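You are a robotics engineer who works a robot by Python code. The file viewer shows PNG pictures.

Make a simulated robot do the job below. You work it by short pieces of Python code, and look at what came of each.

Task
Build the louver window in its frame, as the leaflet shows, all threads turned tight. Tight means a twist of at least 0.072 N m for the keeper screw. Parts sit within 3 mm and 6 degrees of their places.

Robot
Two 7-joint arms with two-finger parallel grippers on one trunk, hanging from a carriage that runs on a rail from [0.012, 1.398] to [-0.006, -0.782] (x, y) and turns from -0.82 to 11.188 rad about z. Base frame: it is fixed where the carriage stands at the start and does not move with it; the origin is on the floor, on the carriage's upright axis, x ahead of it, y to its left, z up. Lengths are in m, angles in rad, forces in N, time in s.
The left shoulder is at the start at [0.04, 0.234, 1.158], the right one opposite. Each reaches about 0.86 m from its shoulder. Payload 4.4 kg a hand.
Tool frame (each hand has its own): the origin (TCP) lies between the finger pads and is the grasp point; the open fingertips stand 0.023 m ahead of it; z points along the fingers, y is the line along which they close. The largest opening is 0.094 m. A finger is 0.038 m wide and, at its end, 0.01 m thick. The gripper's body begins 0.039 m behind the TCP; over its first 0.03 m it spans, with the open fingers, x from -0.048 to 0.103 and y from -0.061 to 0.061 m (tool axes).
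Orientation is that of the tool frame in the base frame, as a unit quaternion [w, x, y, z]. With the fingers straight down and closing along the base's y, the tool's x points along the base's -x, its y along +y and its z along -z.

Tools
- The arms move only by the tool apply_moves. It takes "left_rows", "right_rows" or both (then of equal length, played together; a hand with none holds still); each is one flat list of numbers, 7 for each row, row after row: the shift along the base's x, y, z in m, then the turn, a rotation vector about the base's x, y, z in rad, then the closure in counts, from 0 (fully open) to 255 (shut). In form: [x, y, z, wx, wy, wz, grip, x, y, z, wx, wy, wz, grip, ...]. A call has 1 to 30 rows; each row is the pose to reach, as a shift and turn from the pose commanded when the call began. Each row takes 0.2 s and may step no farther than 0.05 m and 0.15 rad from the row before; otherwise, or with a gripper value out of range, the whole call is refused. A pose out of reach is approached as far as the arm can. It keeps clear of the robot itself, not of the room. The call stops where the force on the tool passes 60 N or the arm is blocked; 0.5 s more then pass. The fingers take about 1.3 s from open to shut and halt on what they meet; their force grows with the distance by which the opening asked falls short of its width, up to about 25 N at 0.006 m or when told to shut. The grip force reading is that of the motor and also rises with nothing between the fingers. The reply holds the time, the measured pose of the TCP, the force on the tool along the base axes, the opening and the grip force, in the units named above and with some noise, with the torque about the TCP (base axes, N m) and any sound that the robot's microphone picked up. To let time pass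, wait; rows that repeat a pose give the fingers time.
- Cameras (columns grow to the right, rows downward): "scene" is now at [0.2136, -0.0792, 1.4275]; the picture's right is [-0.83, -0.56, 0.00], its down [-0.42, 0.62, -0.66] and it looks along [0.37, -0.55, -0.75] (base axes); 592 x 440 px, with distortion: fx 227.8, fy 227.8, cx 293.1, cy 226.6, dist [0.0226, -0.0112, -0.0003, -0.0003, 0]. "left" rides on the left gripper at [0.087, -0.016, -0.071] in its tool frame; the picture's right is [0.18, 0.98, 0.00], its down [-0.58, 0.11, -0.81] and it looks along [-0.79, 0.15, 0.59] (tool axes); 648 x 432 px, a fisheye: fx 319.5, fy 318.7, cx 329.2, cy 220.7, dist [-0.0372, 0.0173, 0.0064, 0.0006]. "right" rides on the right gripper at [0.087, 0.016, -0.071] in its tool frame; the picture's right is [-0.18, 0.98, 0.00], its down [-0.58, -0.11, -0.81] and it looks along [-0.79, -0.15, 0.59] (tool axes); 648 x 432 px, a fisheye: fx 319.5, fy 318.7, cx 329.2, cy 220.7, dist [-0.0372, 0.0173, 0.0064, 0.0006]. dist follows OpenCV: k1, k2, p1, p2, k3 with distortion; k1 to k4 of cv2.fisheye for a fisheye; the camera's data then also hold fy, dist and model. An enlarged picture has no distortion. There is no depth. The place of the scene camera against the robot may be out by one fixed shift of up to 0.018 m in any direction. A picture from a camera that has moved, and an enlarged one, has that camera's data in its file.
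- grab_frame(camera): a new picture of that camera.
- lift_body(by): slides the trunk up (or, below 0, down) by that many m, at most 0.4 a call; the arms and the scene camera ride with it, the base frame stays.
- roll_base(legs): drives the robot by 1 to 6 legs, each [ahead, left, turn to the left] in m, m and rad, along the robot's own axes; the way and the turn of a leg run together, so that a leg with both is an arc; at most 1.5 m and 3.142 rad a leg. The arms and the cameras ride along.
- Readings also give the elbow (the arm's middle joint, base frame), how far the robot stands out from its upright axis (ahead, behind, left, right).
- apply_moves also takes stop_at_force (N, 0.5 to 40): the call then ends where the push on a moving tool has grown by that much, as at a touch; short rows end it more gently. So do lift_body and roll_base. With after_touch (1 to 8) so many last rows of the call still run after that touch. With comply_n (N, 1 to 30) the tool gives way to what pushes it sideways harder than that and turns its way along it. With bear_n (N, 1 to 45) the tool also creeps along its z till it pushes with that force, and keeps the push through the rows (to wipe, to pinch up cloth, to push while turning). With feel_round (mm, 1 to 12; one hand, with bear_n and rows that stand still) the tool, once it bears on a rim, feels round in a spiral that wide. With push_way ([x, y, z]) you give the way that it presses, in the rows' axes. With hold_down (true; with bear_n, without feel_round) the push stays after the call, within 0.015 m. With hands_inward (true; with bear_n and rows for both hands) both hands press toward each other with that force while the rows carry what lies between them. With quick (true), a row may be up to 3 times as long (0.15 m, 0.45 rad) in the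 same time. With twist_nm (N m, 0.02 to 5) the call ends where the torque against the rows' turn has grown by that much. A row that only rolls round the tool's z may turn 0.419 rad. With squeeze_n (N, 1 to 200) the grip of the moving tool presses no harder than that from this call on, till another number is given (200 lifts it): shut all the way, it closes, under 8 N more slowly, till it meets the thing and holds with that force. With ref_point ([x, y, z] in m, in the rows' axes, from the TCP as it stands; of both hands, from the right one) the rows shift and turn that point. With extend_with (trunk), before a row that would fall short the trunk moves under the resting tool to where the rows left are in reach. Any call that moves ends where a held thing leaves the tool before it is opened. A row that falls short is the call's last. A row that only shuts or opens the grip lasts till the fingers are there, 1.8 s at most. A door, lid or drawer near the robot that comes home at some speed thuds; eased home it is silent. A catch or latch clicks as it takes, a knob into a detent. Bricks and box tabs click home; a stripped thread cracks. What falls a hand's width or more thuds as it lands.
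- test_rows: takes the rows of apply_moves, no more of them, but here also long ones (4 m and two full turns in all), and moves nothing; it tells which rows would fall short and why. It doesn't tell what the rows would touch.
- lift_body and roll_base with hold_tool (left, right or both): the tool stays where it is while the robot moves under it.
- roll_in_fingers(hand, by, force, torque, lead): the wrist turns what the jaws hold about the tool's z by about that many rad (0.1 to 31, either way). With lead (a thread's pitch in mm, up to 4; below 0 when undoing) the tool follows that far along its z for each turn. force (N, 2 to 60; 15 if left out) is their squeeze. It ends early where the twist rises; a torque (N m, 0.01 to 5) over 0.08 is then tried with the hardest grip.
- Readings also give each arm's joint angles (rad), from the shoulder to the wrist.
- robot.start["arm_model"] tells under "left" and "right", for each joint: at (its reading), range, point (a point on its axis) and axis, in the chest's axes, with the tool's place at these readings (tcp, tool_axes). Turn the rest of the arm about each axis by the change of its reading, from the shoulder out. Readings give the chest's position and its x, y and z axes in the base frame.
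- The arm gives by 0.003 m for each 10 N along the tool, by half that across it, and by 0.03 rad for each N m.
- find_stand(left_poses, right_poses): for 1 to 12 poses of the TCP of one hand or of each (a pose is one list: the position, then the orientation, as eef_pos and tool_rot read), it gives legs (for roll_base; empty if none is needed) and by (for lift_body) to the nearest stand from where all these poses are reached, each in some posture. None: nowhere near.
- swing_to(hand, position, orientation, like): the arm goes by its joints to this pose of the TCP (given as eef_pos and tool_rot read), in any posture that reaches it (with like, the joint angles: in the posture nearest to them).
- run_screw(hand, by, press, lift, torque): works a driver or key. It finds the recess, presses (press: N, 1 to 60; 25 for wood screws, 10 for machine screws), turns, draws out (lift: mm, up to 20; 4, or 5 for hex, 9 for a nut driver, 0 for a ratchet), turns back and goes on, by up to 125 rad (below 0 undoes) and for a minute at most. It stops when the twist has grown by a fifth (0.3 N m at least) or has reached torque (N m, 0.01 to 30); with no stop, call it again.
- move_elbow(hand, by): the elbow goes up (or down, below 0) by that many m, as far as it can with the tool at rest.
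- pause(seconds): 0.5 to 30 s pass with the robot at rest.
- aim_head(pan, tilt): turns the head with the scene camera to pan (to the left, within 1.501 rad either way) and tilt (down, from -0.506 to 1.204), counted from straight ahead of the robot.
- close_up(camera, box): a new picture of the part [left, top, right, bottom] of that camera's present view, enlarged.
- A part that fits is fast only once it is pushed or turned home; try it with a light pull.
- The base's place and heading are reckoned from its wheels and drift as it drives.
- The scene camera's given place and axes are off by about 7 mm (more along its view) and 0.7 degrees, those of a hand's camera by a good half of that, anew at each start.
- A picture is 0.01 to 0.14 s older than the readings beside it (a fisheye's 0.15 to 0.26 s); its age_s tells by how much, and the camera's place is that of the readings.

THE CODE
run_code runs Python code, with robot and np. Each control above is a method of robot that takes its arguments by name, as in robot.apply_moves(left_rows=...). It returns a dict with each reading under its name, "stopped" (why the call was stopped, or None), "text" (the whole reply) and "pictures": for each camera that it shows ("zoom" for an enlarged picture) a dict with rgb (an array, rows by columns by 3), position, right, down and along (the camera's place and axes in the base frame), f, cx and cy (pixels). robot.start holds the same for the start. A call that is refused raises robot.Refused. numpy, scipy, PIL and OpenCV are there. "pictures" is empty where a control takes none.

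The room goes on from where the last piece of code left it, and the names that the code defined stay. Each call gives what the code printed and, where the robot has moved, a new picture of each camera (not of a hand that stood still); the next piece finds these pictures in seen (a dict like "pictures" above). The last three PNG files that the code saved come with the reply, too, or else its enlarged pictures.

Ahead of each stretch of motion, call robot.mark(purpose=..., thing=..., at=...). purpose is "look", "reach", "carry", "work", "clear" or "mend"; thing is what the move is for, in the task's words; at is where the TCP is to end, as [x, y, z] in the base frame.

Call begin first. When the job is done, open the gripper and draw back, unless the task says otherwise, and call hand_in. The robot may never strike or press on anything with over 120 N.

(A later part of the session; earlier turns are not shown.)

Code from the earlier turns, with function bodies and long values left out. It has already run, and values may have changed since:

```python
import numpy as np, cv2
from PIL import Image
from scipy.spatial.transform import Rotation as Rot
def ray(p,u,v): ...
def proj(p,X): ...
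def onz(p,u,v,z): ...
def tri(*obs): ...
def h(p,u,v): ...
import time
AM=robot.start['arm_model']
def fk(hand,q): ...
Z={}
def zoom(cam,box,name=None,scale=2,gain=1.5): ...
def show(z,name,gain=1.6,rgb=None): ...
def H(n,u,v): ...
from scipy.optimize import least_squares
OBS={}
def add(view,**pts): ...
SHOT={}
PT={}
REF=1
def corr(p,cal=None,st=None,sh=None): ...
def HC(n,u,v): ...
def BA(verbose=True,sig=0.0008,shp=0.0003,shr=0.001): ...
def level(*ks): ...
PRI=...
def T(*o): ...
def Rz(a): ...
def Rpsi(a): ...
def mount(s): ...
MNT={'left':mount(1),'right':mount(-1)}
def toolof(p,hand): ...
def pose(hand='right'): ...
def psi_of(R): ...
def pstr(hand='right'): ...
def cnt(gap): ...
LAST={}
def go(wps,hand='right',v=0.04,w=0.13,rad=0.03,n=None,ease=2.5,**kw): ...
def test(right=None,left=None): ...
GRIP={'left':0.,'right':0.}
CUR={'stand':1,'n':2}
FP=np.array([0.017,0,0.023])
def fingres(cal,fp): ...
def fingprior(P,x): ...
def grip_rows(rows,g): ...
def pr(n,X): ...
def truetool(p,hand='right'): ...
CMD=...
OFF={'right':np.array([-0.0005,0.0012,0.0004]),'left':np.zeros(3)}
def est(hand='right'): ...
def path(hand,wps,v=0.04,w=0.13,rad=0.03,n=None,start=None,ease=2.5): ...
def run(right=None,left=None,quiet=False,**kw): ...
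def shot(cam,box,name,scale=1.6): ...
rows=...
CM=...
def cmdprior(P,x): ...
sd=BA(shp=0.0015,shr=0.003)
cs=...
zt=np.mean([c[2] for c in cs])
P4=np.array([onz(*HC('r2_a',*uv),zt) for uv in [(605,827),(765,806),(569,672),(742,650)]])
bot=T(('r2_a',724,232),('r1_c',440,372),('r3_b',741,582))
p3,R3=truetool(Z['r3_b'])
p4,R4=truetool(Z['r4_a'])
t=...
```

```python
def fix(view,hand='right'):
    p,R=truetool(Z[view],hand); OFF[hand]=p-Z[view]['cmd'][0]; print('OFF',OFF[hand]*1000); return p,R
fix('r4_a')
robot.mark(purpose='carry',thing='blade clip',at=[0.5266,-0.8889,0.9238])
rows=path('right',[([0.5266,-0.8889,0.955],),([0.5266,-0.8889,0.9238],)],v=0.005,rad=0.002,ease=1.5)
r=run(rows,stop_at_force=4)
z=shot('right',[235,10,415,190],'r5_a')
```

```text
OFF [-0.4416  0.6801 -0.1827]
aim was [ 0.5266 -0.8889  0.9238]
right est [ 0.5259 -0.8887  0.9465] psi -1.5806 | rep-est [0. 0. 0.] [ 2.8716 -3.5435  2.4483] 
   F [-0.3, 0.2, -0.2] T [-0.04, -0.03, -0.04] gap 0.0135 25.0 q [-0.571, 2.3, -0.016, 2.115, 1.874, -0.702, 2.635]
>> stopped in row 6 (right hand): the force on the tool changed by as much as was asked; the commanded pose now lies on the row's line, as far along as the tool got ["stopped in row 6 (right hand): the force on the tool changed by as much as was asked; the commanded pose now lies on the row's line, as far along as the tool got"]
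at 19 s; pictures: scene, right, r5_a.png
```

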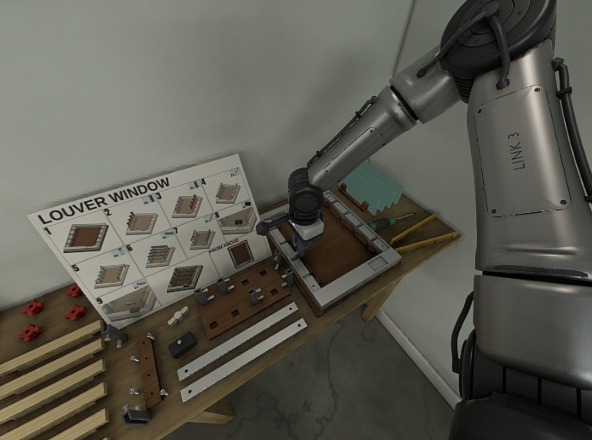

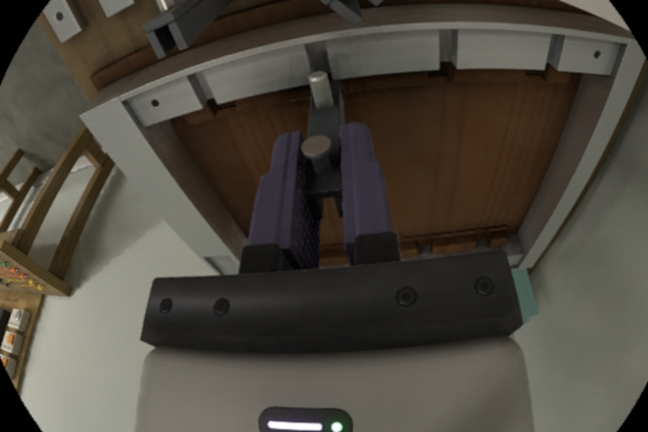

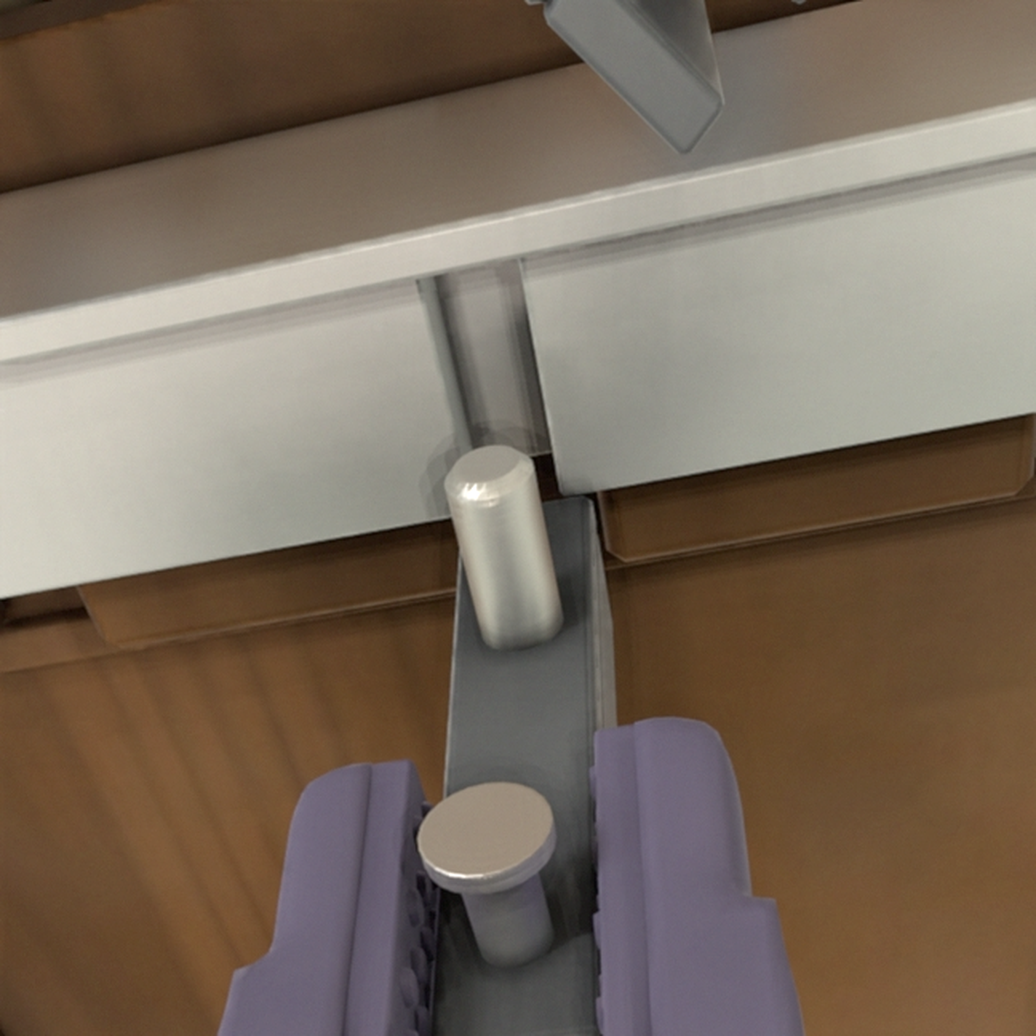

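```python
from scipy.ndimage import map_coordinates, gaussian_filter1d
def projv(p,X):
    R=np.array([p['right'],p['down'],p['along']]); d=(np.asarray(X)-p['position'])@R.T
    f=p['f']; fy=p.get('fy',f)
    if p.get('model')=='fisheye':
        k=p['dist']; r=np.hypot(d[:,0],d[:,1]); t=np.arctan2(r,d[:,2]); td=t*(1+k[0]*t**2+k[1]*t**4+k[2]*t**6+k[3]*t**8)
        uv=np.c_[p['cx']+f*td*d[:,0]/r,p['cy']+fy*td*d[:,1]/r]; uv[t>1.25]=-1e4; return uv
    uv=np.c_[p['cx']+f*d[:,0]/d[:,2],p['cy']+fy*d[:,1]/d[:,2]]; uv[d[:,2]<0.01]=-1e4; return uv
FN=['cx','cy','yaw','zt','zl','vo','vl','vi','us','uso','uh','uho','pitch','nw','pu0','pu1','pv0','pv1']
FR=np.array([0.5573,-0.98695,-0.0133,0.8805,0.876,0.1377,0.1335,0.1095,-0.1445,-0.1832,0.1445,0.1653,0.064,0.0094,-0.1788,-0.1495,-0.091,-0.040])
def f2w(X,F=None):
    F=FR if F is None else F
    return np.asarray(X,float)@Rz(F[2]).T+[F[0],F[1],0]
def w2f(X): return (np.asarray(X,float)-[FR[0],FR[1],0])@Rz(FR[2])
def segs(F):
    g=dict(zip(FN,F)); S=[]
    def A(n,a,b,ins): S.append((n,np.array(a,float),np.array(b,float),np.array(ins,float)))
    zt,zl=g['zt'],g['zl']
    for s,sn in ((1,'L'),(-1,'R')):
        A(sn+'out',[g['uso']+.003,s*g['vo'],zt],[g['uho']-.003,s*g['vo'],zt],[0,-s,0])
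        A(sn+'lip',[g['us']+.004,s*g['vl'],zt],[g['uh']-.004,s*g['vl'],zt],[0,s,0])
        e=[g['us']+.004]
        for k in range(4):
            c=(k-1.5)*g['pitch']; e+=[c-g['nw']/2-.002,c+g['nw']/2+.002]
            for t in (-1,1): A(sn+'notch',[c+t*g['nw']/2,s*(g['vi']+.002),zl],[c+t*g['nw']/2,s*(g['vi']+.018),zl],[t,0,0])
        e.append(g['uh']-.004)
        for k in range(5): A(sn+'ledge',[e[2*k],s*g['vi'],zl],[e[2*k+1],s*g['vi'],zl],[0,s,0])
    A('sillo',[g['uso'],-.135,zt],[g['uso'],.135,zt],[1,0,0]); A('silli',[g['us'],-.13,zt],[g['us'],.13,zt],[-1,0,0])
    A('heado',[g['uho'],-.135,zt],[g['uho'],.135,zt],[-1,0,0]); A('headi',[g['uh'],-.13,zt],[g['uh'],.13,zt],[1,0,0])
    A('pock',[g['pu0'],g['pv0']+.002,zt],[g['pu0'],g['pv1']-.002,zt],[-1,0,0]); A('pock',[g['pu1'],g['pv0']+.002,zt],[g['pu1'],g['pv1']-.002,zt],[1,0,0])
    A('pock',[g['pu0']+.002,g['pv0'],zt],[g['pu1']-.002,g['pv0'],zt],[0,-1,0]); A('pock',[g['pu0']+.002,g['pv1'],zt],[g['pu1']-.002,g['pv1'],zt],[0,1,0])
    return S
_S=segs(FR); SI=[];ST=[]
for i,(n,a,b,ins) in enumerate(_S):
    m=max(3,int(np.linalg.norm(b-a)/(0.002 if 'notch' in n else 0.004))); SI+=[i]*m; ST+=list(np.linspace(0,1,m))
SI=np.array(SI);ST=np.array(ST); SNAME=np.array([_S[i][0] for i in SI])
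def samples(F):
    S=segs(F); a=np.array([s[1] for s in S])[SI]; b=np.array([s[2] for s in S])[SI]; ins=np.array([s[3] for s in S])[SI]
    t=(b-a)/np.linalg.norm(b-a,axis=1,keepdims=True); R=Rz(F[2])
    return f2w(a+(b-a)*ST[:,None],F),t@R.T,ins@R.T
SKIP=set()
def measure(q,X,Tn,In,rng=0.002,pol=True,thr=2.5):
    # q: corrected picture; returns index, image point, image normal, px per m
    uv=projv(q,X); ut=projv(q,X+Tn*1e-4)-uv; ui=projv(q,X+In*1e-4)-uv
    h,w=q['rgb'].shape[:2]; ok=(uv[:,0]>6)&(uv[:,0]<w-7)&(uv[:,1]>6)&(uv[:,1]<h-7)
    if 'gray' not in q: q['gray']=q['rgb'].astype(float).mean(2)
    out=[]; a=q['rgb'].astype(float)
    for i in np.where(ok)[0]:
        t=ut[i]/np.linalg.norm(ut[i]); n=np.array([-t[1],t[0]]); n*=np.sign(n@ui[i]) or 1
        sc=np.linalg.norm(ut[i])*1e4; sc=max(sc,abs(n@ui[i])*1e4); m=max(2.0,rng*sc); s=np.arange(-m-2,m+2.01,0.25)
        P=uv[i]+s[:,None,None]*n+np.array([-2,-1,0,1,2])[None,:,None]*t
        pr_=map_coordinates(q['gray'],[P[...,1],P[...,0]],order=1,mode='nearest').mean(1); g=gaussian_filter1d(pr_,3,order=1)*4
        if not pol: g=np.abs(g)
        g[np.abs(s)>m]=0; j=int(np.argmax(g*np.exp(-0.5*(s/m)**2)))
        if g[j]<thr or j<2 or j>len(s)-3 or g[j-2]==0 or g[j+2]==0 or g[j]<g[j-1] or g[j]<g[j+1]: continue
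        off=s[j]+0.25*0.5*(g[j-1]-g[j+1])/(g[j-1]-2*g[j]+g[j+1]-1e-9)
        if pol:
            c=uv[i]+n*(off+2.5); c=a[int(np.clip(round(c[1]),0,h-1)),int(np.clip(round(c[0]),0,w-1))]
            if c.min()<0.8*c.max() or c.mean()<60: continue
        out.append((i,*(uv[i]+off*n),*n,sc))
    return np.array(out).reshape(-1,6)
def overlay(n,name='ov',extra=None,meas=None,q=None,box=None):
    q=q or corr(Z[n]); s=Z[n]['scale']; show(Z[n],name); im=np.array(Image.open(name+'.png').convert('RGB'))
    def dots(uv,c,r=1):
        for u,v in (uv+.5)*s-.5:
            if -50<u<3000 and -50<v<3000: cv2.circle(im,(int(round(u*16)),int(round(v*16))),int(16*r),c,-1,cv2.LINE_AA,4)
    dots(projv(q,samples(FR)[0]),(255,0,0),1.5)
    if meas is not None: dots(meas[:,1:3],(0,200,0),1.2)
    for a,b in (extra or []): dots(projv(q,np.linspace(a,b,30)),(0,90,255),1)
    if box: im=im[box[1]:box[3],box[0]:box[2]]
    Image.fromarray(im).save(name+'.png')
def edgeBA(views,freeF=True,iters=(0.002,0.0012,0.0008),usepts=True):
    global FR
    shots=sorted({Z[v]['shot'] for v in views}); keep=~np.isin(SNAME,list(SKIP))
    for rng in iters:
        X,Tn,In=samples(FR); M={}
        for v in views:
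            m=measure(corr(Z[v]),X,Tn,In,rng); M[v]=m[keep[m[:,0].astype(int)]]
        s0=np.concatenate([SHOT.get(s,np.zeros(6)) for s in shots]); x0=np.r_[s0,FR] if freeF else s0; F0=FR.copy()
        def res(x,det=False):
            F=x[6*len(shots):] if freeF else FR; Xs=samples(F)[0] if freeF else X; out=[]
            for v in views:
                m=M[v]; q=corr(Z[v],sh=x[6*shots.index(Z[v]['shot']):][:6]); uv=projv(q,Xs[m[:,0].astype(int)])
                e=((uv-m[:,1:3])*m[:,3:5]).sum(1); out.append(e/m[:,5]*1000 if det else e/np.hypot(0.25,0.00012*m[:,5]))
            if det: return out
            out.append((x[:6*len(shots)].reshape(-1,6)/([0.002]*3+[0.004]*3)).ravel())
            if freeF: out.append((F-F0)/np.array([1e-5]*4+[.003]*8+[1e-5]+[.003]*5))
            return np.concatenate(out)
        s=least_squares(res,x0,loss='cauchy',f_scale=1.5,x_scale=1e-3); x=s.x
        for i,c in enumerate(shots): SHOT[c]=x[6*i:6*i+6].copy()
        if freeF: FR=x[6*len(shots):].copy()
    E=res(x,True); sd=np.sqrt(np.diag(np.linalg.pinv(s.jac.T@s.jac)))
    print(' '.join('%s:n%d,med%.2f'%(v,len(e),np.median(np.abs(e)) if len(e) else 0) for v,e in zip(views,E)), 'sd',sd[:6]*1000)
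    return M
SH0={k:v.copy() for k,v in SHOT.items()}
V=['r1_jamb','r1_far','r1_n','r1_c','r2_a','r2_c','r3_b','r3_d','r4_a','r4_b','r4_c','s1_frame','s1_j']
t=time.time(); M=edgeBA(V); print(time.time()-t); print(dict(zip(FN,np.round(FR,4))))
for k in SHOT: print(k,(SHOT[k]-SH0[k])*1000)
overlay('r4_b','ov1',meas=M['r4_b'],box=(0,560,1296,1296)); overlay('r4_a','ov2',meas=M['r4_a'],box=(0,0,1296,800))
```

```text
r1_jamb:n275,med0.08 r1_far:n394,med0.10 r1_n:n74,med0.15 r1_c:n101,med0.07 r2_a:n91,med0.07 r2_c:n479,med0.12 r3_b:n16,med0.08 r3_d:n243,med0.07 r4_a:n72,med0.07 r4_b:n289,med0.03 r4_c:n201,med0.05 s1_frame:n678,med0.07 s1_j:n211,med0.11 sd [0.16   0.1487 0.1049 0.321  0.3099 0.2855]
7.153166770935059
{'cx': np.float64(0.5573), 'cy': np.float64(-0.987), 'yaw': np.float64(-0.0133), 'zt': np.float64(0.8805), 'zl': np.float64(0.8755), 'vo': np.float64(0.138), 'vl': np.float64(0.1343), 'vi': np.float64(0.1093), 'us': np.float64(-0.1454), 'uso': np.float64(-0.1839), 'uh': np.float64(0.1454), 'uho': np.float64(0.1661), 'pitch': np.float64(0.064), 'nw': np.float64(0.0093), 'pu0': np.float64(-0.1797), 'pu1': np.float64(-0.1504), 'pv0': np.float64(-0.0907), 'pv1': np.float64(-0.0393)}
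left1 [0. 0. 0. 0. 0. 0.]
right0 [0. 0. 0. 0. 0. 0.]
right1 [ 0.3567 -0.4427 -0.6556 -1.3647 -0.2717 -0.174 ]
scene0 [0. 0. 0. 0. 0. 0.]
scene1 [-1.4342 -1.8745 -0.7607 -2.9778  1.8839 -0.5752]
right_0.3356_-0.8134_1.0480_0.1645_0.9864 [ 0.4916 -0.1114 -0.3274  0.6763 -0.3869 -1.2524]
right_0.3358_-0.8096_0.9812_0.1787_0.9839 [ 0.5027 -0.6322  0.1202 -1.1801 -0.9316 -0.8856]
right_0.5446_-0.7991_1.0324_0.9808_-0.1950 [ 0.34   -0.2065 -0.1965 -0.3211 -0.002   0.1945]
at 19 s; pictures: ov1.png, ov2.png
```

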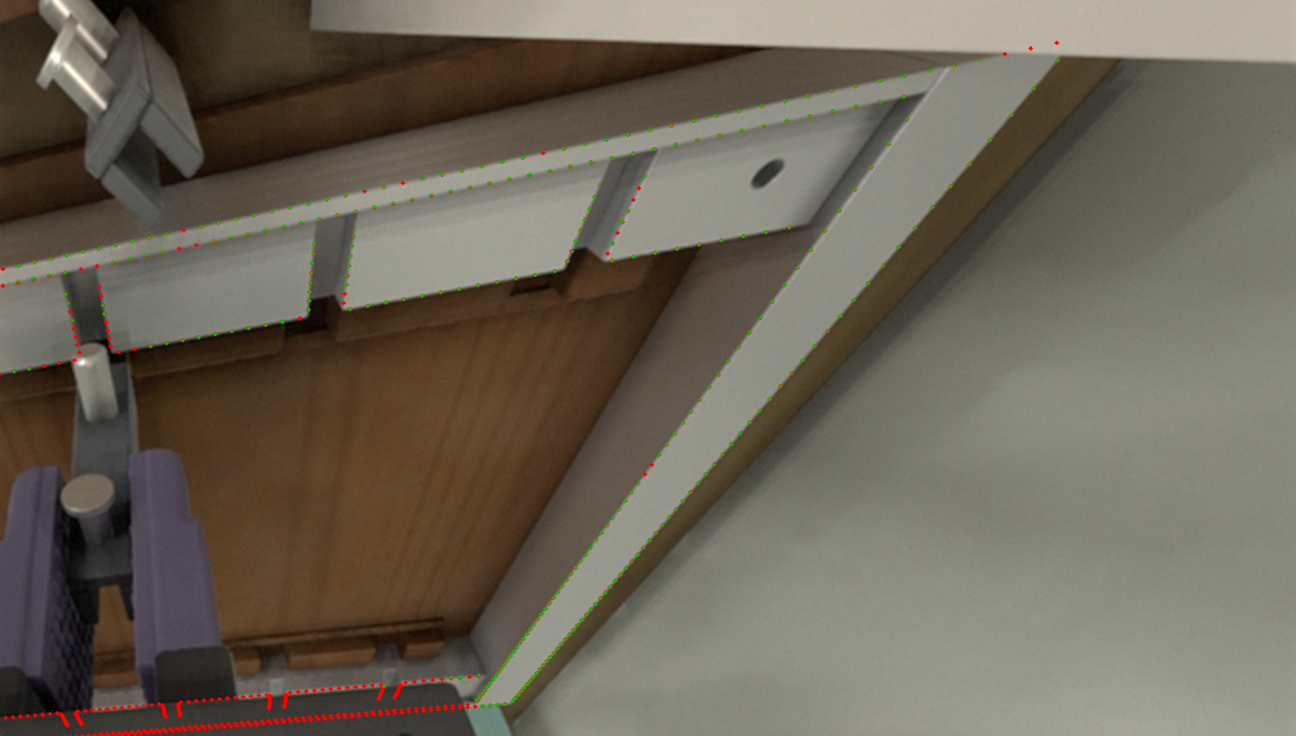

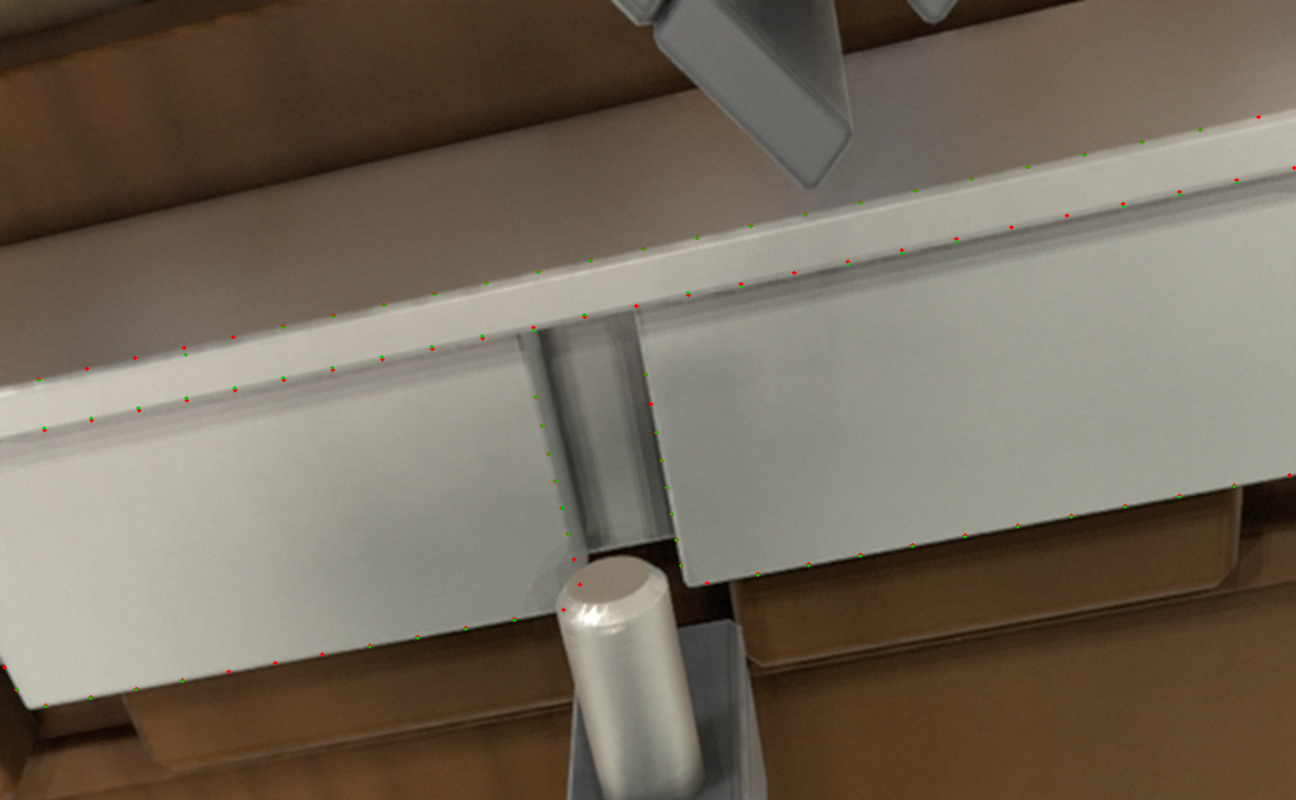

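```python
LN=[0]; LOCS=[]
def loc(hand='right',update=True,iters=(0.003,0.0015,0.0008),boxes=([215,0,435,220],[380,0,648,260],[0,0,270,280])):
    LN[0]+=1; names=[]
    for i,b in enumerate(boxes):
        z=zoom(hand,b,None,scale=1.6); z['stand']=CUR['stand']; z['shot']='loc%d'%LN[0]; z['cmd']=(CMD[hand][0].copy(),CMD[hand][1].copy())
        n='L%d_%d'%(LN[0],i); Z[n]=z; names.append(n)
    # start from the estimated pose's mean with the reported one
    p,R=truetool(z,hand); e,Re=est(hand); Rc=np.array([z['right'],z['down'],z['along']]).T
    SHOT[z['shot']]=np.r_[Rc.T@(e-p)*0.6,0,0,0]
    M=edgeBA(names,False,iters); p,R=truetool(z,hand); p2,R2=toolof(z,hand)
    print('L%d true'%LN[0],p,'psi %.4f'%psi_of(R),'z',R[:2,2],'| -est',(p-e)*1000,'| -rep',(p-p2)*1000,'| rot-cmd',Rot.from_matrix(R@Re.T).as_rotvec()*1000)
    if update: OFF[hand]=p-CMD[hand][0]
    LOCS.append((names,p,R,e,Re,p2,R2)); LAST['M']=M; LAST['names']=names; LAST['pR']=(p,R)
    return p,R
for v in ('r1_c','r2_a','r3_b','r4_a'):
    p,R=truetool(Z[v]); c=CM[Z[v]['shot']][1]; print(v,p,R[:,2],(p-c)*1000)
p5,R5=loc()
Z['r5_a']['shot']=Z[LAST['names'][0]]['shot']
# clip in tool again from refined shots
cs=[T(('r2_a',605,827),('r1_c',420,664))[0],T(('r2_a',765,806),('r1_c',499,688))[0],T(('r2_a',569,672),('r1_c',472,553))[0],T(('r2_a',742,650),('r1_c',562,572))[0]]
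bot=T(('r2_a',724,232),('r3_b',741,582)); head=T(('r2_a',630,430),('r1_c',554,431)); pin=T(('r2_a',629,144),('r1_c',495,291),('r3_b',611,540)); print(bot,head,pin)
p3,R3=truetool(Z['r3_b'])
for n,X in (('top c',np.mean(cs,0)),('head',head[0]),('pin',pin[0]),('bot',bot[0])):
    t=R3.T@(X-p3); print(n,'in tool',t*1000,'frame now',w2f(p5+R5@t)*1000,pr('r5_a',p5+R5@t))
for z_ in (0.874,0.8755,0.877,0.879): print(z_,w2f(onz(*HC('r5_a',590,497),z_))*1000)
overlay(LAST['names'][0],'ov1',box=(250,250,800,800))
```

```text
r1_c [ 0.4259 -0.9386  1.1213] [ 0.001   0.0004 -1.    ] [-0.2018  0.8796  0.2719]
r2_a [ 0.4225 -0.8272  0.9753] [ 0.0006 -0.0027 -1.    ] [-0.466   0.8327  0.2956]
r3_b [ 0.4217 -0.8267  0.9106] [-0.0002 -0.0045 -1.    ] [-1.3378  1.5833 -0.151 ]
r4_a [ 0.5294 -0.8843  0.9614] [ 0.0026  0.0034 -1.    ] [-0.0572  0.8662 -0.2018]
L1_0:n62,med0.17 L1_1:n51,med0.24 L1_2:n114,med0.15 sd [0.3619 0.4549 0.2839 2.1611 1.824  1.3198]
L1 true [ 0.5259 -0.8887  0.9465] psi -1.5781 z [0.0035 0.0029] | -est [ 0. -0.  0.] | -rep [ 0. -0.  0.] | rot-cmd [ 2.8716 -3.5435  2.4483]
(array([ 0.4106, -0.8205,  0.8396]), array([0.51, 0.51])) (array([ 0.3992, -0.8274,  0.9021]), array([0.08, 0.08])) (array([ 0.3949, -0.8272,  0.8595]), array([0.3 , 0.04, 0.32]))
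top c in tool [ 2.6393 -0.9638 -2.5092] frame now [-33.6797 100.4748 949.0054] [ 526.2968 1112.9627]
head in tool [22.4832 -0.5627  8.564 ] frame now [-33.3579 120.353  937.9913] [479.1711 826.7119]
pin in tool [26.7055 -0.1287 51.1534] frame now [-32.8    124.7023 895.4161] [486.2171 462.0703]
bot in tool [10.9795  6.5777 71.0156] frame now [-25.9306 109.0745 875.5321] [587.0431 496.9511]
0.874 [-25.7282 108.1724 874.    ]
0.8755 [-25.6318 108.9958 875.5   ]
0.877 [-25.5354 109.8191 877.    ]
0.879 [-25.4068 110.9169 879.    ]
at 19 s; pictures: ov1.png
```

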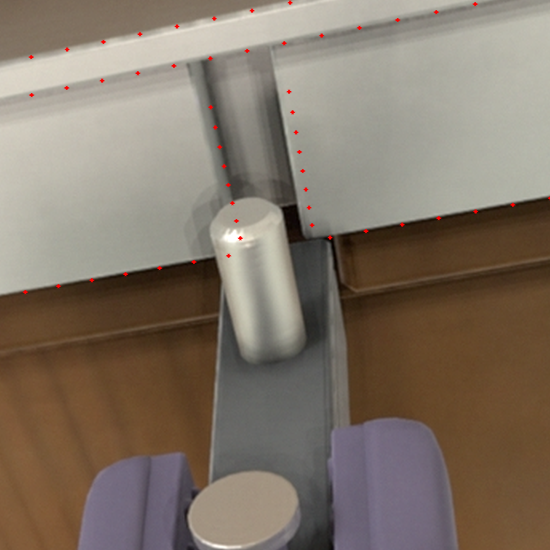

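```python
import scipy.optimize as so
def least_squares(f,x0,**k):
    x0=np.array(x0,float); c=0.002
    s=so.least_squares(lambda y:f(y-c+x0),np.full(len(x0),c),**k); s.x=s.x-c+x0; return s
p5,R5=loc()
Z['r5_a']['shot']=Z[LAST['names'][0]]['shot']
for n,X in (('top c',np.mean(cs,0)),('head',head[0]),('pin',pin[0]),('bot',bot[0])):
    t=R3.T@(X-p3); print(n,'in tool',t*1000,'frame now',w2f(p5+R5@t)*1000,pr('r5_a',p5+R5@t))
for z_ in (0.874,0.8755,0.877,0.879): print(z_,w2f(onz(*HC('r5_a',590,497),z_))*1000)
overlay(LAST['names'][0],'ov1',box=(250,250,800,800))
```

```text
L2_0:n93,med0.08 L2_1:n274,med0.03 L2_2:n195,med0.05 sd [0.0472 0.0505 0.0251 0.2821 0.1605 0.1451]
L2 true [ 0.5272 -0.8887  0.9471] psi -1.5789 z [0.0031 0.0034] | -est [ 1.3159 -0.0041  0.5738] | -rep [ 1.3159 -0.0041  0.5738] | rot-cmd [ 3.4405 -3.0843  1.7355]
top c in tool [ 2.6393 -0.9638 -2.5092] frame now [-32.3608 100.4874 949.5811] [ 526.2968 1112.9627]
head in tool [22.4832 -0.5627  8.564 ] frame now [-32.0301 120.3716 938.5781] [479.1711 826.7119]
pin in tool [26.7055 -0.1287 51.1534] frame now [-31.489  124.7445 896.0051] [486.2171 462.0703]
bot in tool [10.9795  6.5777 71.0156] frame now [-24.64   109.1231 876.109 ] [587.0431 496.9511]
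0.874 [-24.4764 107.9058 874.    ]
0.8755 [-24.3788 108.728  875.5   ]
0.877 [-24.2811 109.5502 877.    ]
0.879 [-24.1509 110.6465 879.    ]
at 19 s; pictures: ov1.png
```

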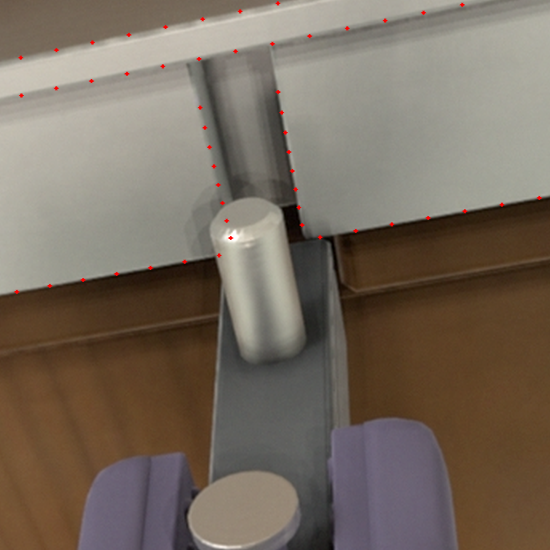

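```python
def TF(*o):
    X,e=T(*o); return w2f(X)*1000,e
print('rail end',TF(('r1_n',437,72),('r2_a',84,630)),TF(('r1_n',496,90),('r2_a',131,622)))
print('rail far end',TF(('r1_jamb',236,1160),('r4_b',648,846)))
for z_ in (0.852,0.854): print(z_,w2f(onz(*HC('r1_n',405,380),z_))*1000,w2f(onz(*HC('r1_n',368,500),z_))*1000)
a=onz(*HC('r1_n',937,653),0.839); b=onz(*HC('r1_n',1060,690),0.839); c=onz(*HC('r1_n',877,772),0.839); print(a,b,c,np.linalg.norm(a-b),np.linalg.norm(a-c))
a=onz(*HC('l1_b',660,266),0.839); b=onz(*HC('l1_b',567,398),0.839); print(np.linalg.norm(a-b))
for k in ('N4','F4','N2','N1'): print(PT[k+'fl']-PT[k+'nr'])
print('block',TF(('r4_a',761,665),('r1_n',172,1130)), TF(('r4_a',175,770),('r1_n',372,568)))
z=shot('scene',[270,215,330,290],'s5_a'); z['shot']='scene1'
```

```text
rail end (array([-124.1464,   86.3186,  850.8614]), array([0.02, 0.02])) (array([-124.2018,   92.0079,  850.7749]), array([0.02, 0.02]))
rail far end (array([132.1342,  87.5882, 849.0576]), array([3.69, 3.69]))
0.852 [-100.1473   92.0521  852.    ] [-89.0943  92.2437 852.    ]
0.854 [-100.8532   91.6473  854.    ] [-89.865   91.8378 854.    ]
[ 0.474 -0.827  0.839] [ 0.4743 -0.8123  0.839 ] [ 0.4871 -0.8275  0.839 ] 0.01467921917942643 0.013132849987139667
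0.015448279697371533
[ 0.0148  0.0171 -0.0003]
[ 0.0148  0.0166 -0.0002]
[0.0146 0.0166 0.0001]
[ 0.0145  0.0159 -0.0002]
block (array([-22.8777,  91.5799, 859.2823]), array([0.34, 0.34])) (array([-86.4916,  92.5726, 861.0304]), array([0.46, 0.46]))
at 19 s; pictures: s5_a.png
```

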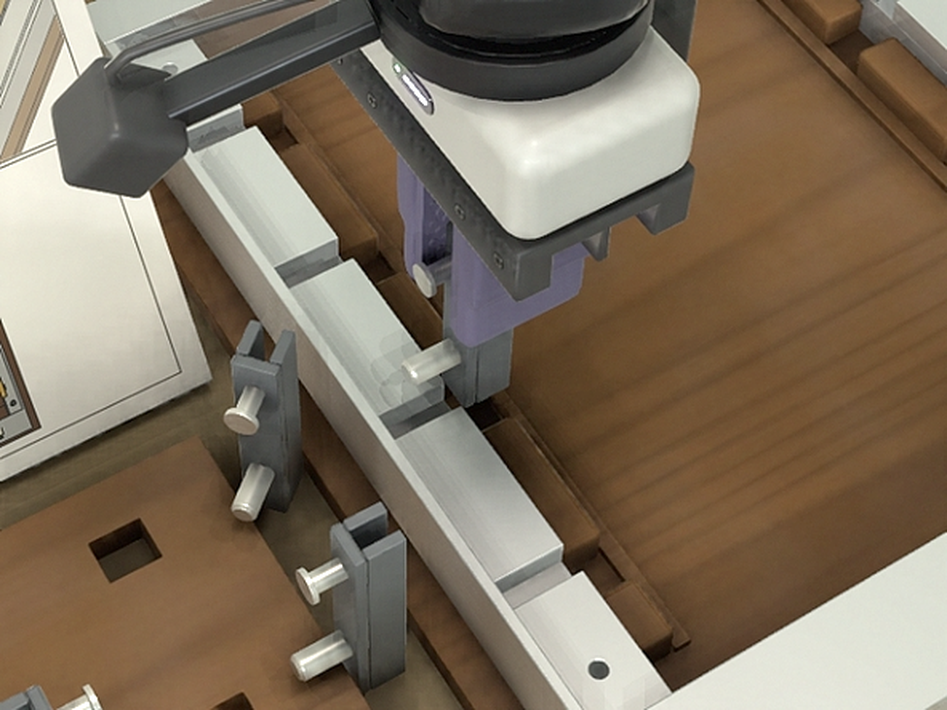

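```python
def onplane(p,u,v,X0,n):
    o,d=ray(p,u,v); return o+d*((X0-o)@n)/(d@n)
print('notch floor',w2f(onplane(*HC('r1_n',555,600),f2w([0,0.1093,0]),Rz(FR[2])[:,1]))*1000)
e,_=est(); t=e+[-0.0005,-0.001,0]
robot.mark(purpose='carry',thing='blade clip',at=[float(t[0]),float(t[1]),0.921])
rows=path('right',[(t+[0,0,0.0003],),([t[0],t[1],0.9195],)],v=0.005,rad=0.0005,ease=1.0)
rows=np.vstack([np.r_[-0.0005,-0.001,0.0003,0,0,0,255],rows]); print(rows[:3])
r=run(rows,stop_at_force=4); p,R=loc()
Z['r6']=Z[LAST['names'][0]]; overlay('r6','ov1',box=(150,150,900,1000))
```

```text
notch floor [-91.8472 109.3    869.0227]
[[ -0.0005  -0.001    0.0003   0.       0.       0.     255.    ]
 [ -0.0005  -0.001   -0.0012   0.       0.       0.     255.    ]
 [ -0.0005  -0.001   -0.006    0.       0.       0.     255.    ]]
aim was [ 0.5267 -0.8897  0.9195]
right est [ 0.5255 -0.8896  0.9207] psi -1.5806 | rep-est [0. 0. 0.] [ 5.451  -0.7494  0.4551] 
   F [0.0, -1.1, 0.8] T [0.03, 0.0, 0.0] gap 0.0135 25.1 q [-0.653, 2.306, -0.007, 2.105, 1.815, -0.642, 2.683]
>> stopped in row 8 (right hand): the force on the tool changed by as much as was asked; the commanded pose now lies on the row's line, as far along as the tool got ["stopped in row 8 (right hand): the force on the tool changed by as much as was asked; the commanded pose now lies on the row's line, as far along as the tool got"]
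L3_0:n72,med0.06 L3_1:n240,med0.03 L3_2:n162,med0.04 sd [0.0425 0.0493 0.0243 0.3253 0.167  0.1314]
L3 true [ 0.5262 -0.8888  0.9209] psi -1.5788 z [0.0035 0.0042] | -est [0.6104 0.7454 0.1711] | -rep [0.6104 0.7454 0.1711] | rot-cmd [ 4.2286 -3.4722  1.7718]
at 21 s; pictures: scene, right, ov1.png
```

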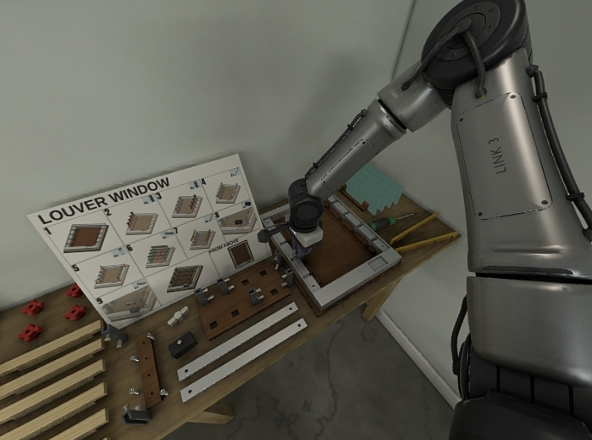

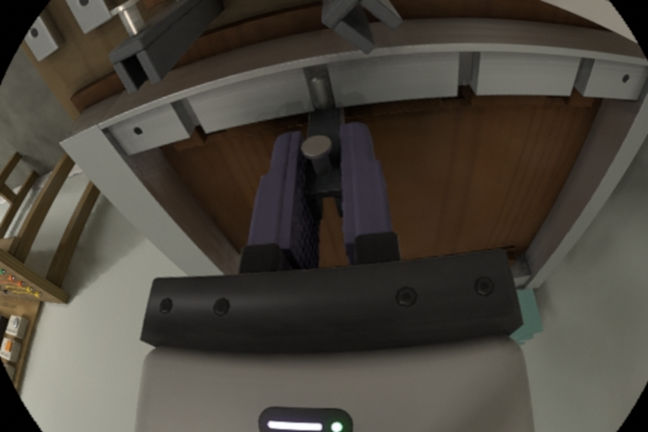

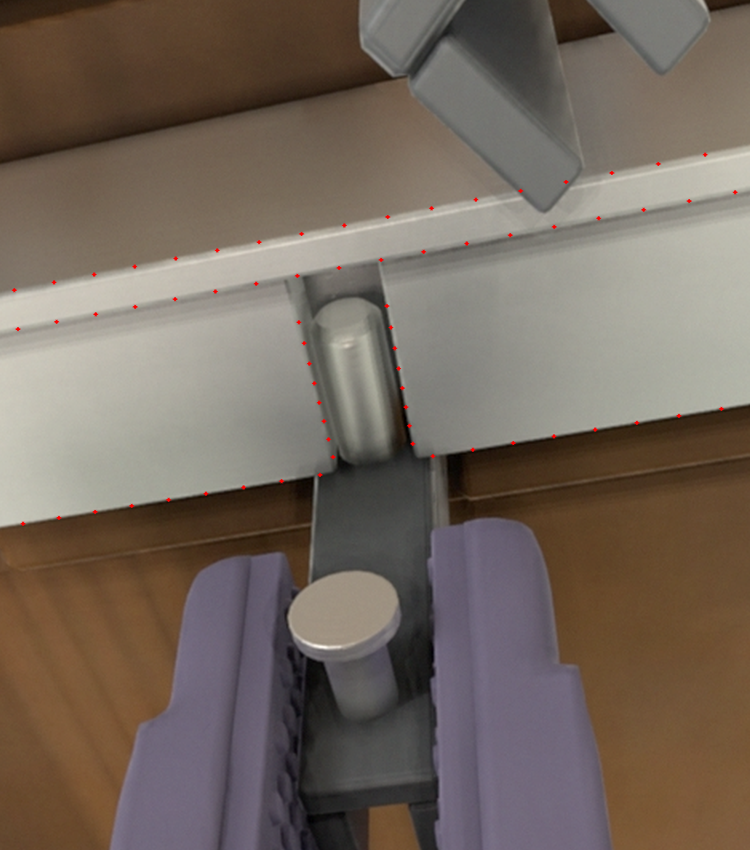

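```python
ZT=0.839
CP=dict(head=[0.0197,0,0.0628],pin=[0.024,0,0.0203],fl=[-0.0074,0.0067,0.074],fr=[-0.0074,-0.0067,0.074],bl=[0.0074,0.0067,0.074],br=[0.0074,-0.0067,0.074])
def clipw(c,X): return np.asarray(X,float)@Rz(c[2]).T+[c[0],c[1],c[3] if len(c)>3 else ZT]
def fitclip(obs,c0):
    def res(c): 
        out=[]
        for v,k,u,w in obs:
            o,d=ray(*HC(v,u,w)); out.append(np.cross(clipw(c,CP[k])-o,d)*1000)
        return np.concatenate(out)
    s=so.least_squares(res,c0); print(s.x,np.round(np.linalg.norm(s.fun.reshape(-1,3),axis=1),1)); return s.x
def clipedges(c):
    E=[]; a,b,hh=0.0079,0.0069,0.074
    for z_ in (0,hh):
        q=[[a,b,z_],[a,-b,z_],[-a,-b,z_],[-a,b,z_]]; E+=[(q[i],q[(i+1)%4]) for i in range(4)]
    E+=[([x,y,0],[x,y,hh]) for x in (a,-a) for y in (b,-b)]+[([a,0,.0203],CP['pin']),([a,0,.0628],CP['head'])]
    return [(clipw(c,p),clipw(c,q)) for p,q in E]
C={}
C[2]=fitclip([('r4_c','head',765,588),('r4_c','fl',812,788),('r4_c','fr',868,777),('r4_c','bl',756,692),('s1_j','head',478,651),('s1_j','pin',466,754),('r1_c','head',413,1012),('r1_n','fl',1054,1046)],[0.48,-0.82,1.5])
C[3]=fitclip([('r4_c','head',1076,583),('r4_c','fl',1163,745),('r4_c','fr',1219,688),('s1_j','head',397,445),('s1_j','pin',400,557),('l1_c','head',182,305),('l1_c','pin',402,338),('r1_c','head',208,1247)],[0.54,-0.82,2.4])
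C[4]=fitclip([('s1_clips','head',636,378),('r1_c','head',709,1089),('r1_c','pin',620,960),('r1_c','fr',878,1125),('s1_clips','fr',545,418),('s1_clips','fl',531,384)],[0.48,-0.72,-1.57])
C[5]=fitclip([('s1_clips','head',371,288),('s1_clips','pin',410,349),('s1_clips','fr',274,321),('s1_clips','fl',264,291),('l1_c','head',936,856),('l1_c','pin',978,803)],[0.546,-0.667,-1.57])
C[6]=fitclip([('s1_clips','head',188,376),('s1_clips','pin',240,435),('s1_clips','fr',83,413),('s1_clips','fl',75,381),('l1_c','head',1127,979),('l1_c','pin',1146,922)],[0.546,-0.613,-1.57])
C[7]=fitclip([('l1_a','head',855,1110),('s1_scr','head',270,265),('r0_a','head',1032,965),('l1_a','pin',842,960),('s1_scr','pin',347,315),('r0_a','pin',1026,848),('l1_a','fr',732,1213),('l1_a','fl',772,1237),('l1_a','bl',834,1197)],[0.56,-0.43,2.7])
C[8]=fitclip([('l1_b','head',703,688),('s1_scr','head',390,724),('l1_b','fl',985,497),('l1_b','fr',908,438),('l1_b','bl',856,641),('l1_b','br',785,590),('s1_scr','fl',385,848)],[0.387,-0.445,0.1])
overlay('r4_c','ov1',extra=clipedges(C[2])+clipedges(C[3]),box=(650,450,1296,900)); overlay('s1_scr','ov2',extra=clipedges(C[7])+clipedges(C[8]),box=(150,100,750,888)); overlay('s1_clips','ov3',extra=clipedges(C[4])+clipedges(C[5])+clipedges(C[6]),box=(0,200,750,600))
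```

```text
[ 0.4807 -0.8204  1.561 ] [0.8 0.3 1.  0.9 0.7 0.5 2.  1. ]
[ 0.5475 -0.8268  2.2493] [0.7 2.1 0.2 0.3 0.8 1.2 1.3 1.2]
[ 0.4819 -0.7191 -1.62  ] [1.2 1.1 1.6 1.  1.5 0.8]
[ 0.5489 -0.6666 -1.6577] [0.6 0.8 1.2 1.2 1.2 0.4]
[ 0.5499 -0.6122 -1.6604] [0.4 0.8 1.3 1.2 0.7 0.3]
[ 0.5675 -0.4247  2.9982] [ 0.8  0.9  2.3  0.7  1.3  2.4 10.5  9.3  9.3]
[ 0.3877 -0.4451  0.246 ] [0.5 1.1 0.2 0.7 0.7 0.2 0.7]
at 21 s; pictures: ov1.png, ov2.png, ov3.png
```

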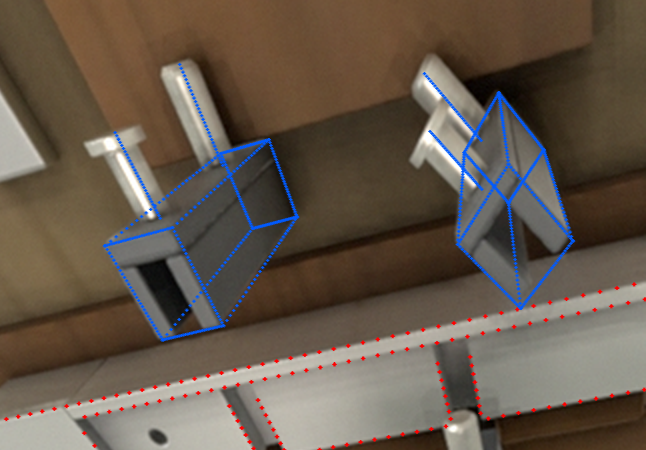

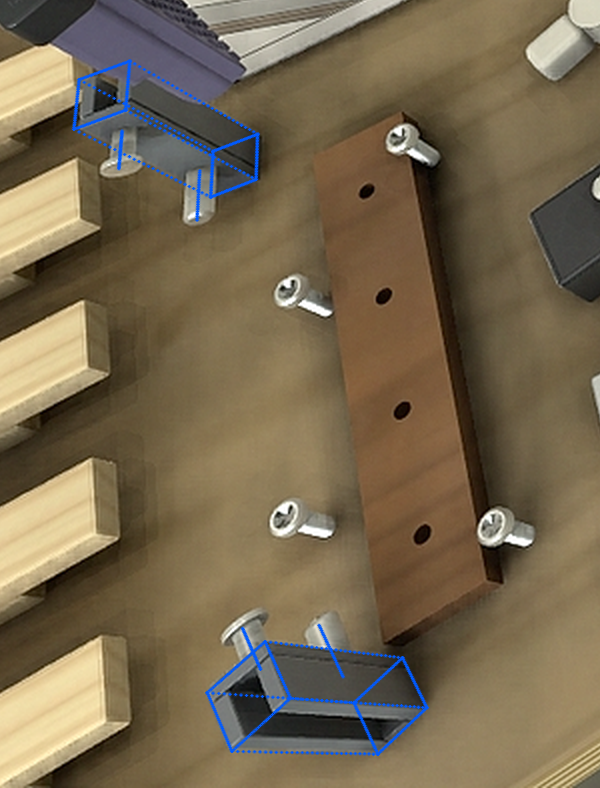

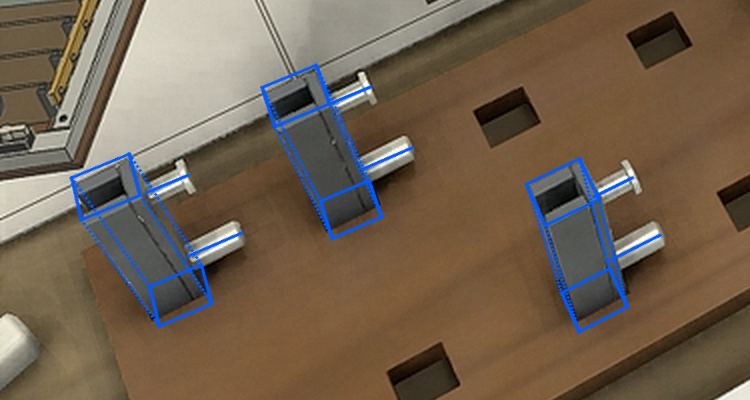

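```python
GC=cnt(0.028)
def release_rows(g):
    return np.array([[0,0,0,0,0,0,g]],float)
def relpath(g,wps,hand='right',**k):
    g0=GRIP[hand]; GRIP[hand]=g; rows=path(hand,wps,**k); GRIP[hand]=g0; return np.vstack([release_rows(g),rows])
e,_=est()
rows=relpath(GC,[([e[0],e[1],0.972],),([0.4807,-0.8204,0.972],1.561-np.pi),([0.4807,-0.8204,0.9106],)],v=0.025,rad=0.02)
rows=grip_rows(rows,255); txt=robot.test_rows(right_rows=list(map(float,rows.ravel())))['text']; print(len(rows),txt)
if txt.startswith('every'):
    robot.mark(purpose='reach',thing='blade clip',at=[0.4807,-0.8204,0.9106])
    r=run(rows); p,R=loc(); Z['g2']=Z[LAST['names'][0]]; overlay('g2','ov1',box=(250,250,800,1000))
```

```text
12 every row is in reach
right est [ 0.4807 -0.8204  0.9106] psi -1.5806 | rep-est [3.1307 0.1933 0.0054] [8.0511 6.0367 2.4554] 
   F [-0.3, 0.4, 0.5] T [0.03, -0.02, -0.01] gap 0.0135 25.0 q [-0.766, 2.548, 0.061, 2.222, 1.745, -0.461, 3.0]
L4_0:n42,med0.08 L4_1:n161,med0.03 L4_2:n38,med0.08 sd [0.1036 0.1493 0.1032 0.894  0.5317 0.2162]
L4 true [ 0.4836 -0.8202  0.9102] psi -1.5778 z [-0.0048  0.0088] | -est [ 2.9124  0.157  -0.4413] | -rep [-0.2183 -0.0363 -0.4467] | rot-cmd [8.8384 4.7886 2.7683]
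at 25 s; pictures: scene, right, ov1.png
```

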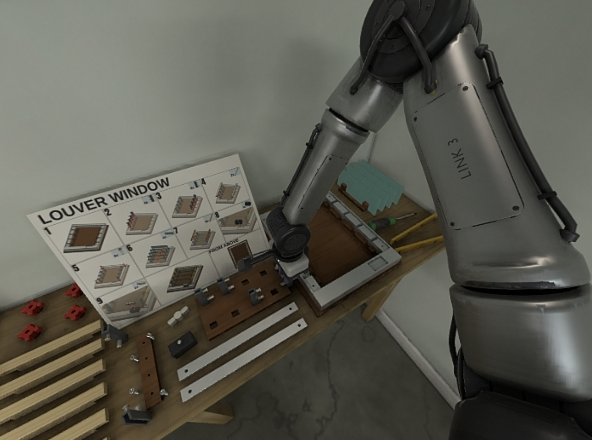

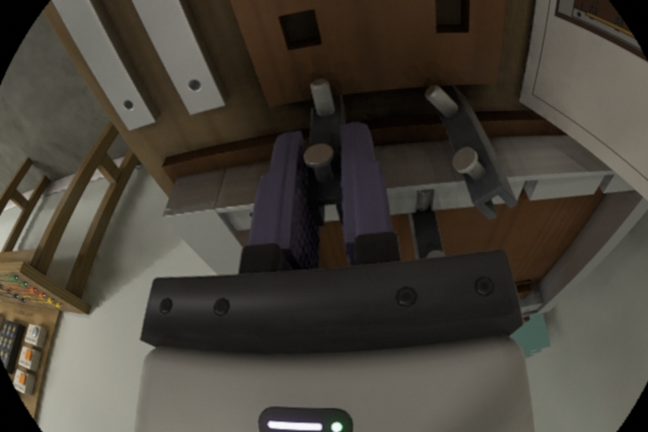

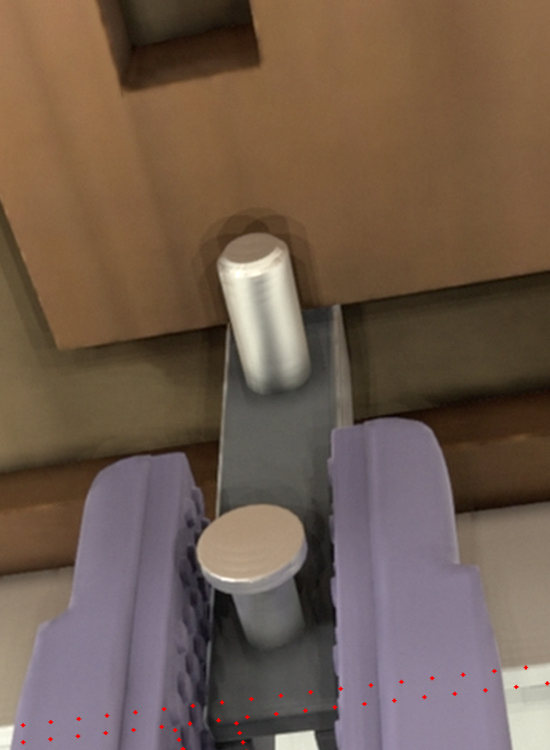

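```python
def chest():
    r=LAST['r']; return np.array(r['chest position']),np.array(r['chest axes']).T
def ik(hand,p,R,q0,ch=None,iters=200):
    c,Rc=ch or chest(); pt=Rc.T@(np.array(p)-c); Rt=Rc.T@R; q=np.array(q0,float); rg=np.array(AM[hand]['range'])
    for _ in range(iters):
        x,Rx,pts,axs=fk(hand,q); e=np.r_[pt-x,Rot.from_matrix(Rt@Rx.T).as_rotvec()]
        if np.linalg.norm(e)<1e-5: break
        J=np.vstack([np.cross(axs,x-pts).T,axs.T]); dq=J.T@np.linalg.solve(J@J.T+1e-5*np.eye(6),e); q=q+dq*min(1,0.1/np.abs(dq).max())
    return q,Rc@pts[3]+c
qL2=[-0.653, 2.306, -0.007, 2.105, 1.815, -0.642, 2.683]
for u in (-0.096,0.032): 
    X=f2w([u,0.098,0.921]); print(u,ik('right',X,Rpsi(-np.pi/2),qL2))
def inhand(view,p,R,**pk):
    out={}
    for k,(uv,z_) in pk.items():
        X=onz(*HC(view,*uv),z_); out[k]=R.T@(X-p); print(k,X,out[k]*1000)
    return out
ih=inhand('g2',p,R,pin=((505,498),ZT+0.0205),head=((501,795),ZT+0.0631))
print('first clip for comparison: pin 26.7 -0.1 51.2  head 22.5 -0.5 8.6 (seated at', w2f(LOCS[-2][1]+LOCS[-2][2]@[0.0267,0,0.05115])*1000, w2f(LOCS[-2][1]+LOCS[-2][2]@[0.0225,0,0.0086])*1000,')')
```

```text
-0.096 (array([-0.5837,  2.3629, -0.1144,  2.312 ,  1.6156, -0.5466,  2.927 ]), array([ 0.3958, -1.0475,  1.3603]))
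0.032 (array([-0.7728,  2.2826,  0.1306,  1.8684,  1.9695, -0.7503,  2.4659]), array([ 0.4237, -1.0515,  1.3127]))
pin [ 0.4838 -0.7972  0.8595] [22.6193  0.244  50.8591]
head [ 0.4834 -0.802   0.9021] [18.195  -0.2998  8.2206]
first clip for comparison: pin 26.7 -0.1 51.2  head 22.5 -0.5 8.6 (seated at [-32.4173 124.6325 869.8506] [-32.5403 120.2505 912.3821] )
at 25 s; pictures: none, as the robot has not moved
```

```python
OFF['right']=OFF['right']-np.array([0.0029,0.00016,-0.00044])
def clip_target(side,k,ih,R,z=None):
    # TCP place that puts the pivot pin's end where the first clip's sat
    X=f2w([(k-2.5)*FR[12],side*0.1245,0.8700]); t=X-R@ih
    if z is not None: t[2]=z
    return t
YAW=FR[2]; Rm=Rpsi(-np.pi/2+YAW)
t=clip_target(1,1,ih['pin'],Rm); print(t); e,_=est()
robot.mark(purpose='carry',thing='blade clip',at=[float(x) for x in t])
r=go([([e[0]+0.001,e[1],0.972],),([t[0],t[1],0.972],Rm),([t[0],t[1],0.954],)],v=0.025,rad=0.015)
p,R=loc(); print('pin in frame',w2f(p+R@ih['pin'])*1000,'head',w2f(p+R@ih['head'])*1000)
Z['h2']=Z[LAST['names'][0]]; overlay('h2','ov1',box=(250,250,800,1000))
```

```text
[ 0.4624 -0.8838  0.9209]
right est [ 0.4624 -0.8838  0.954 ] psi -1.5841 | rep-est [ 0.6194 -3.0836  0.6214] [ 6.3225 -1.8324 -2.712 ] 
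   F [-0.9, -0.5, -0.1] T [0.02, 0.02, -0.01] gap 0.0135 24.6 q [-0.449, 2.229, -0.059, 2.334, 1.672, -0.756, 2.876]
L5_0:n98,med0.06 L5_1:n345,med0.04 L5_2:n86,med0.09 sd [0.0584 0.0519 0.0545 0.3231 0.2375 0.1653]
L5 true [ 0.463  -0.8849  0.953 ] psi -1.5869 z [0.0024 0.0038] | -est [ 0.5625 -1.1135 -0.9627] | -rep [-0.0569  1.9701 -1.5841] | rot-cmd [ 3.8034 -2.3676 -2.7811]
pin in frame [-95.2403 123.588  902.2661] head [-95.8954 119.0018 944.8859]
at 27 s; pictures: scene, right, ov1.png
```

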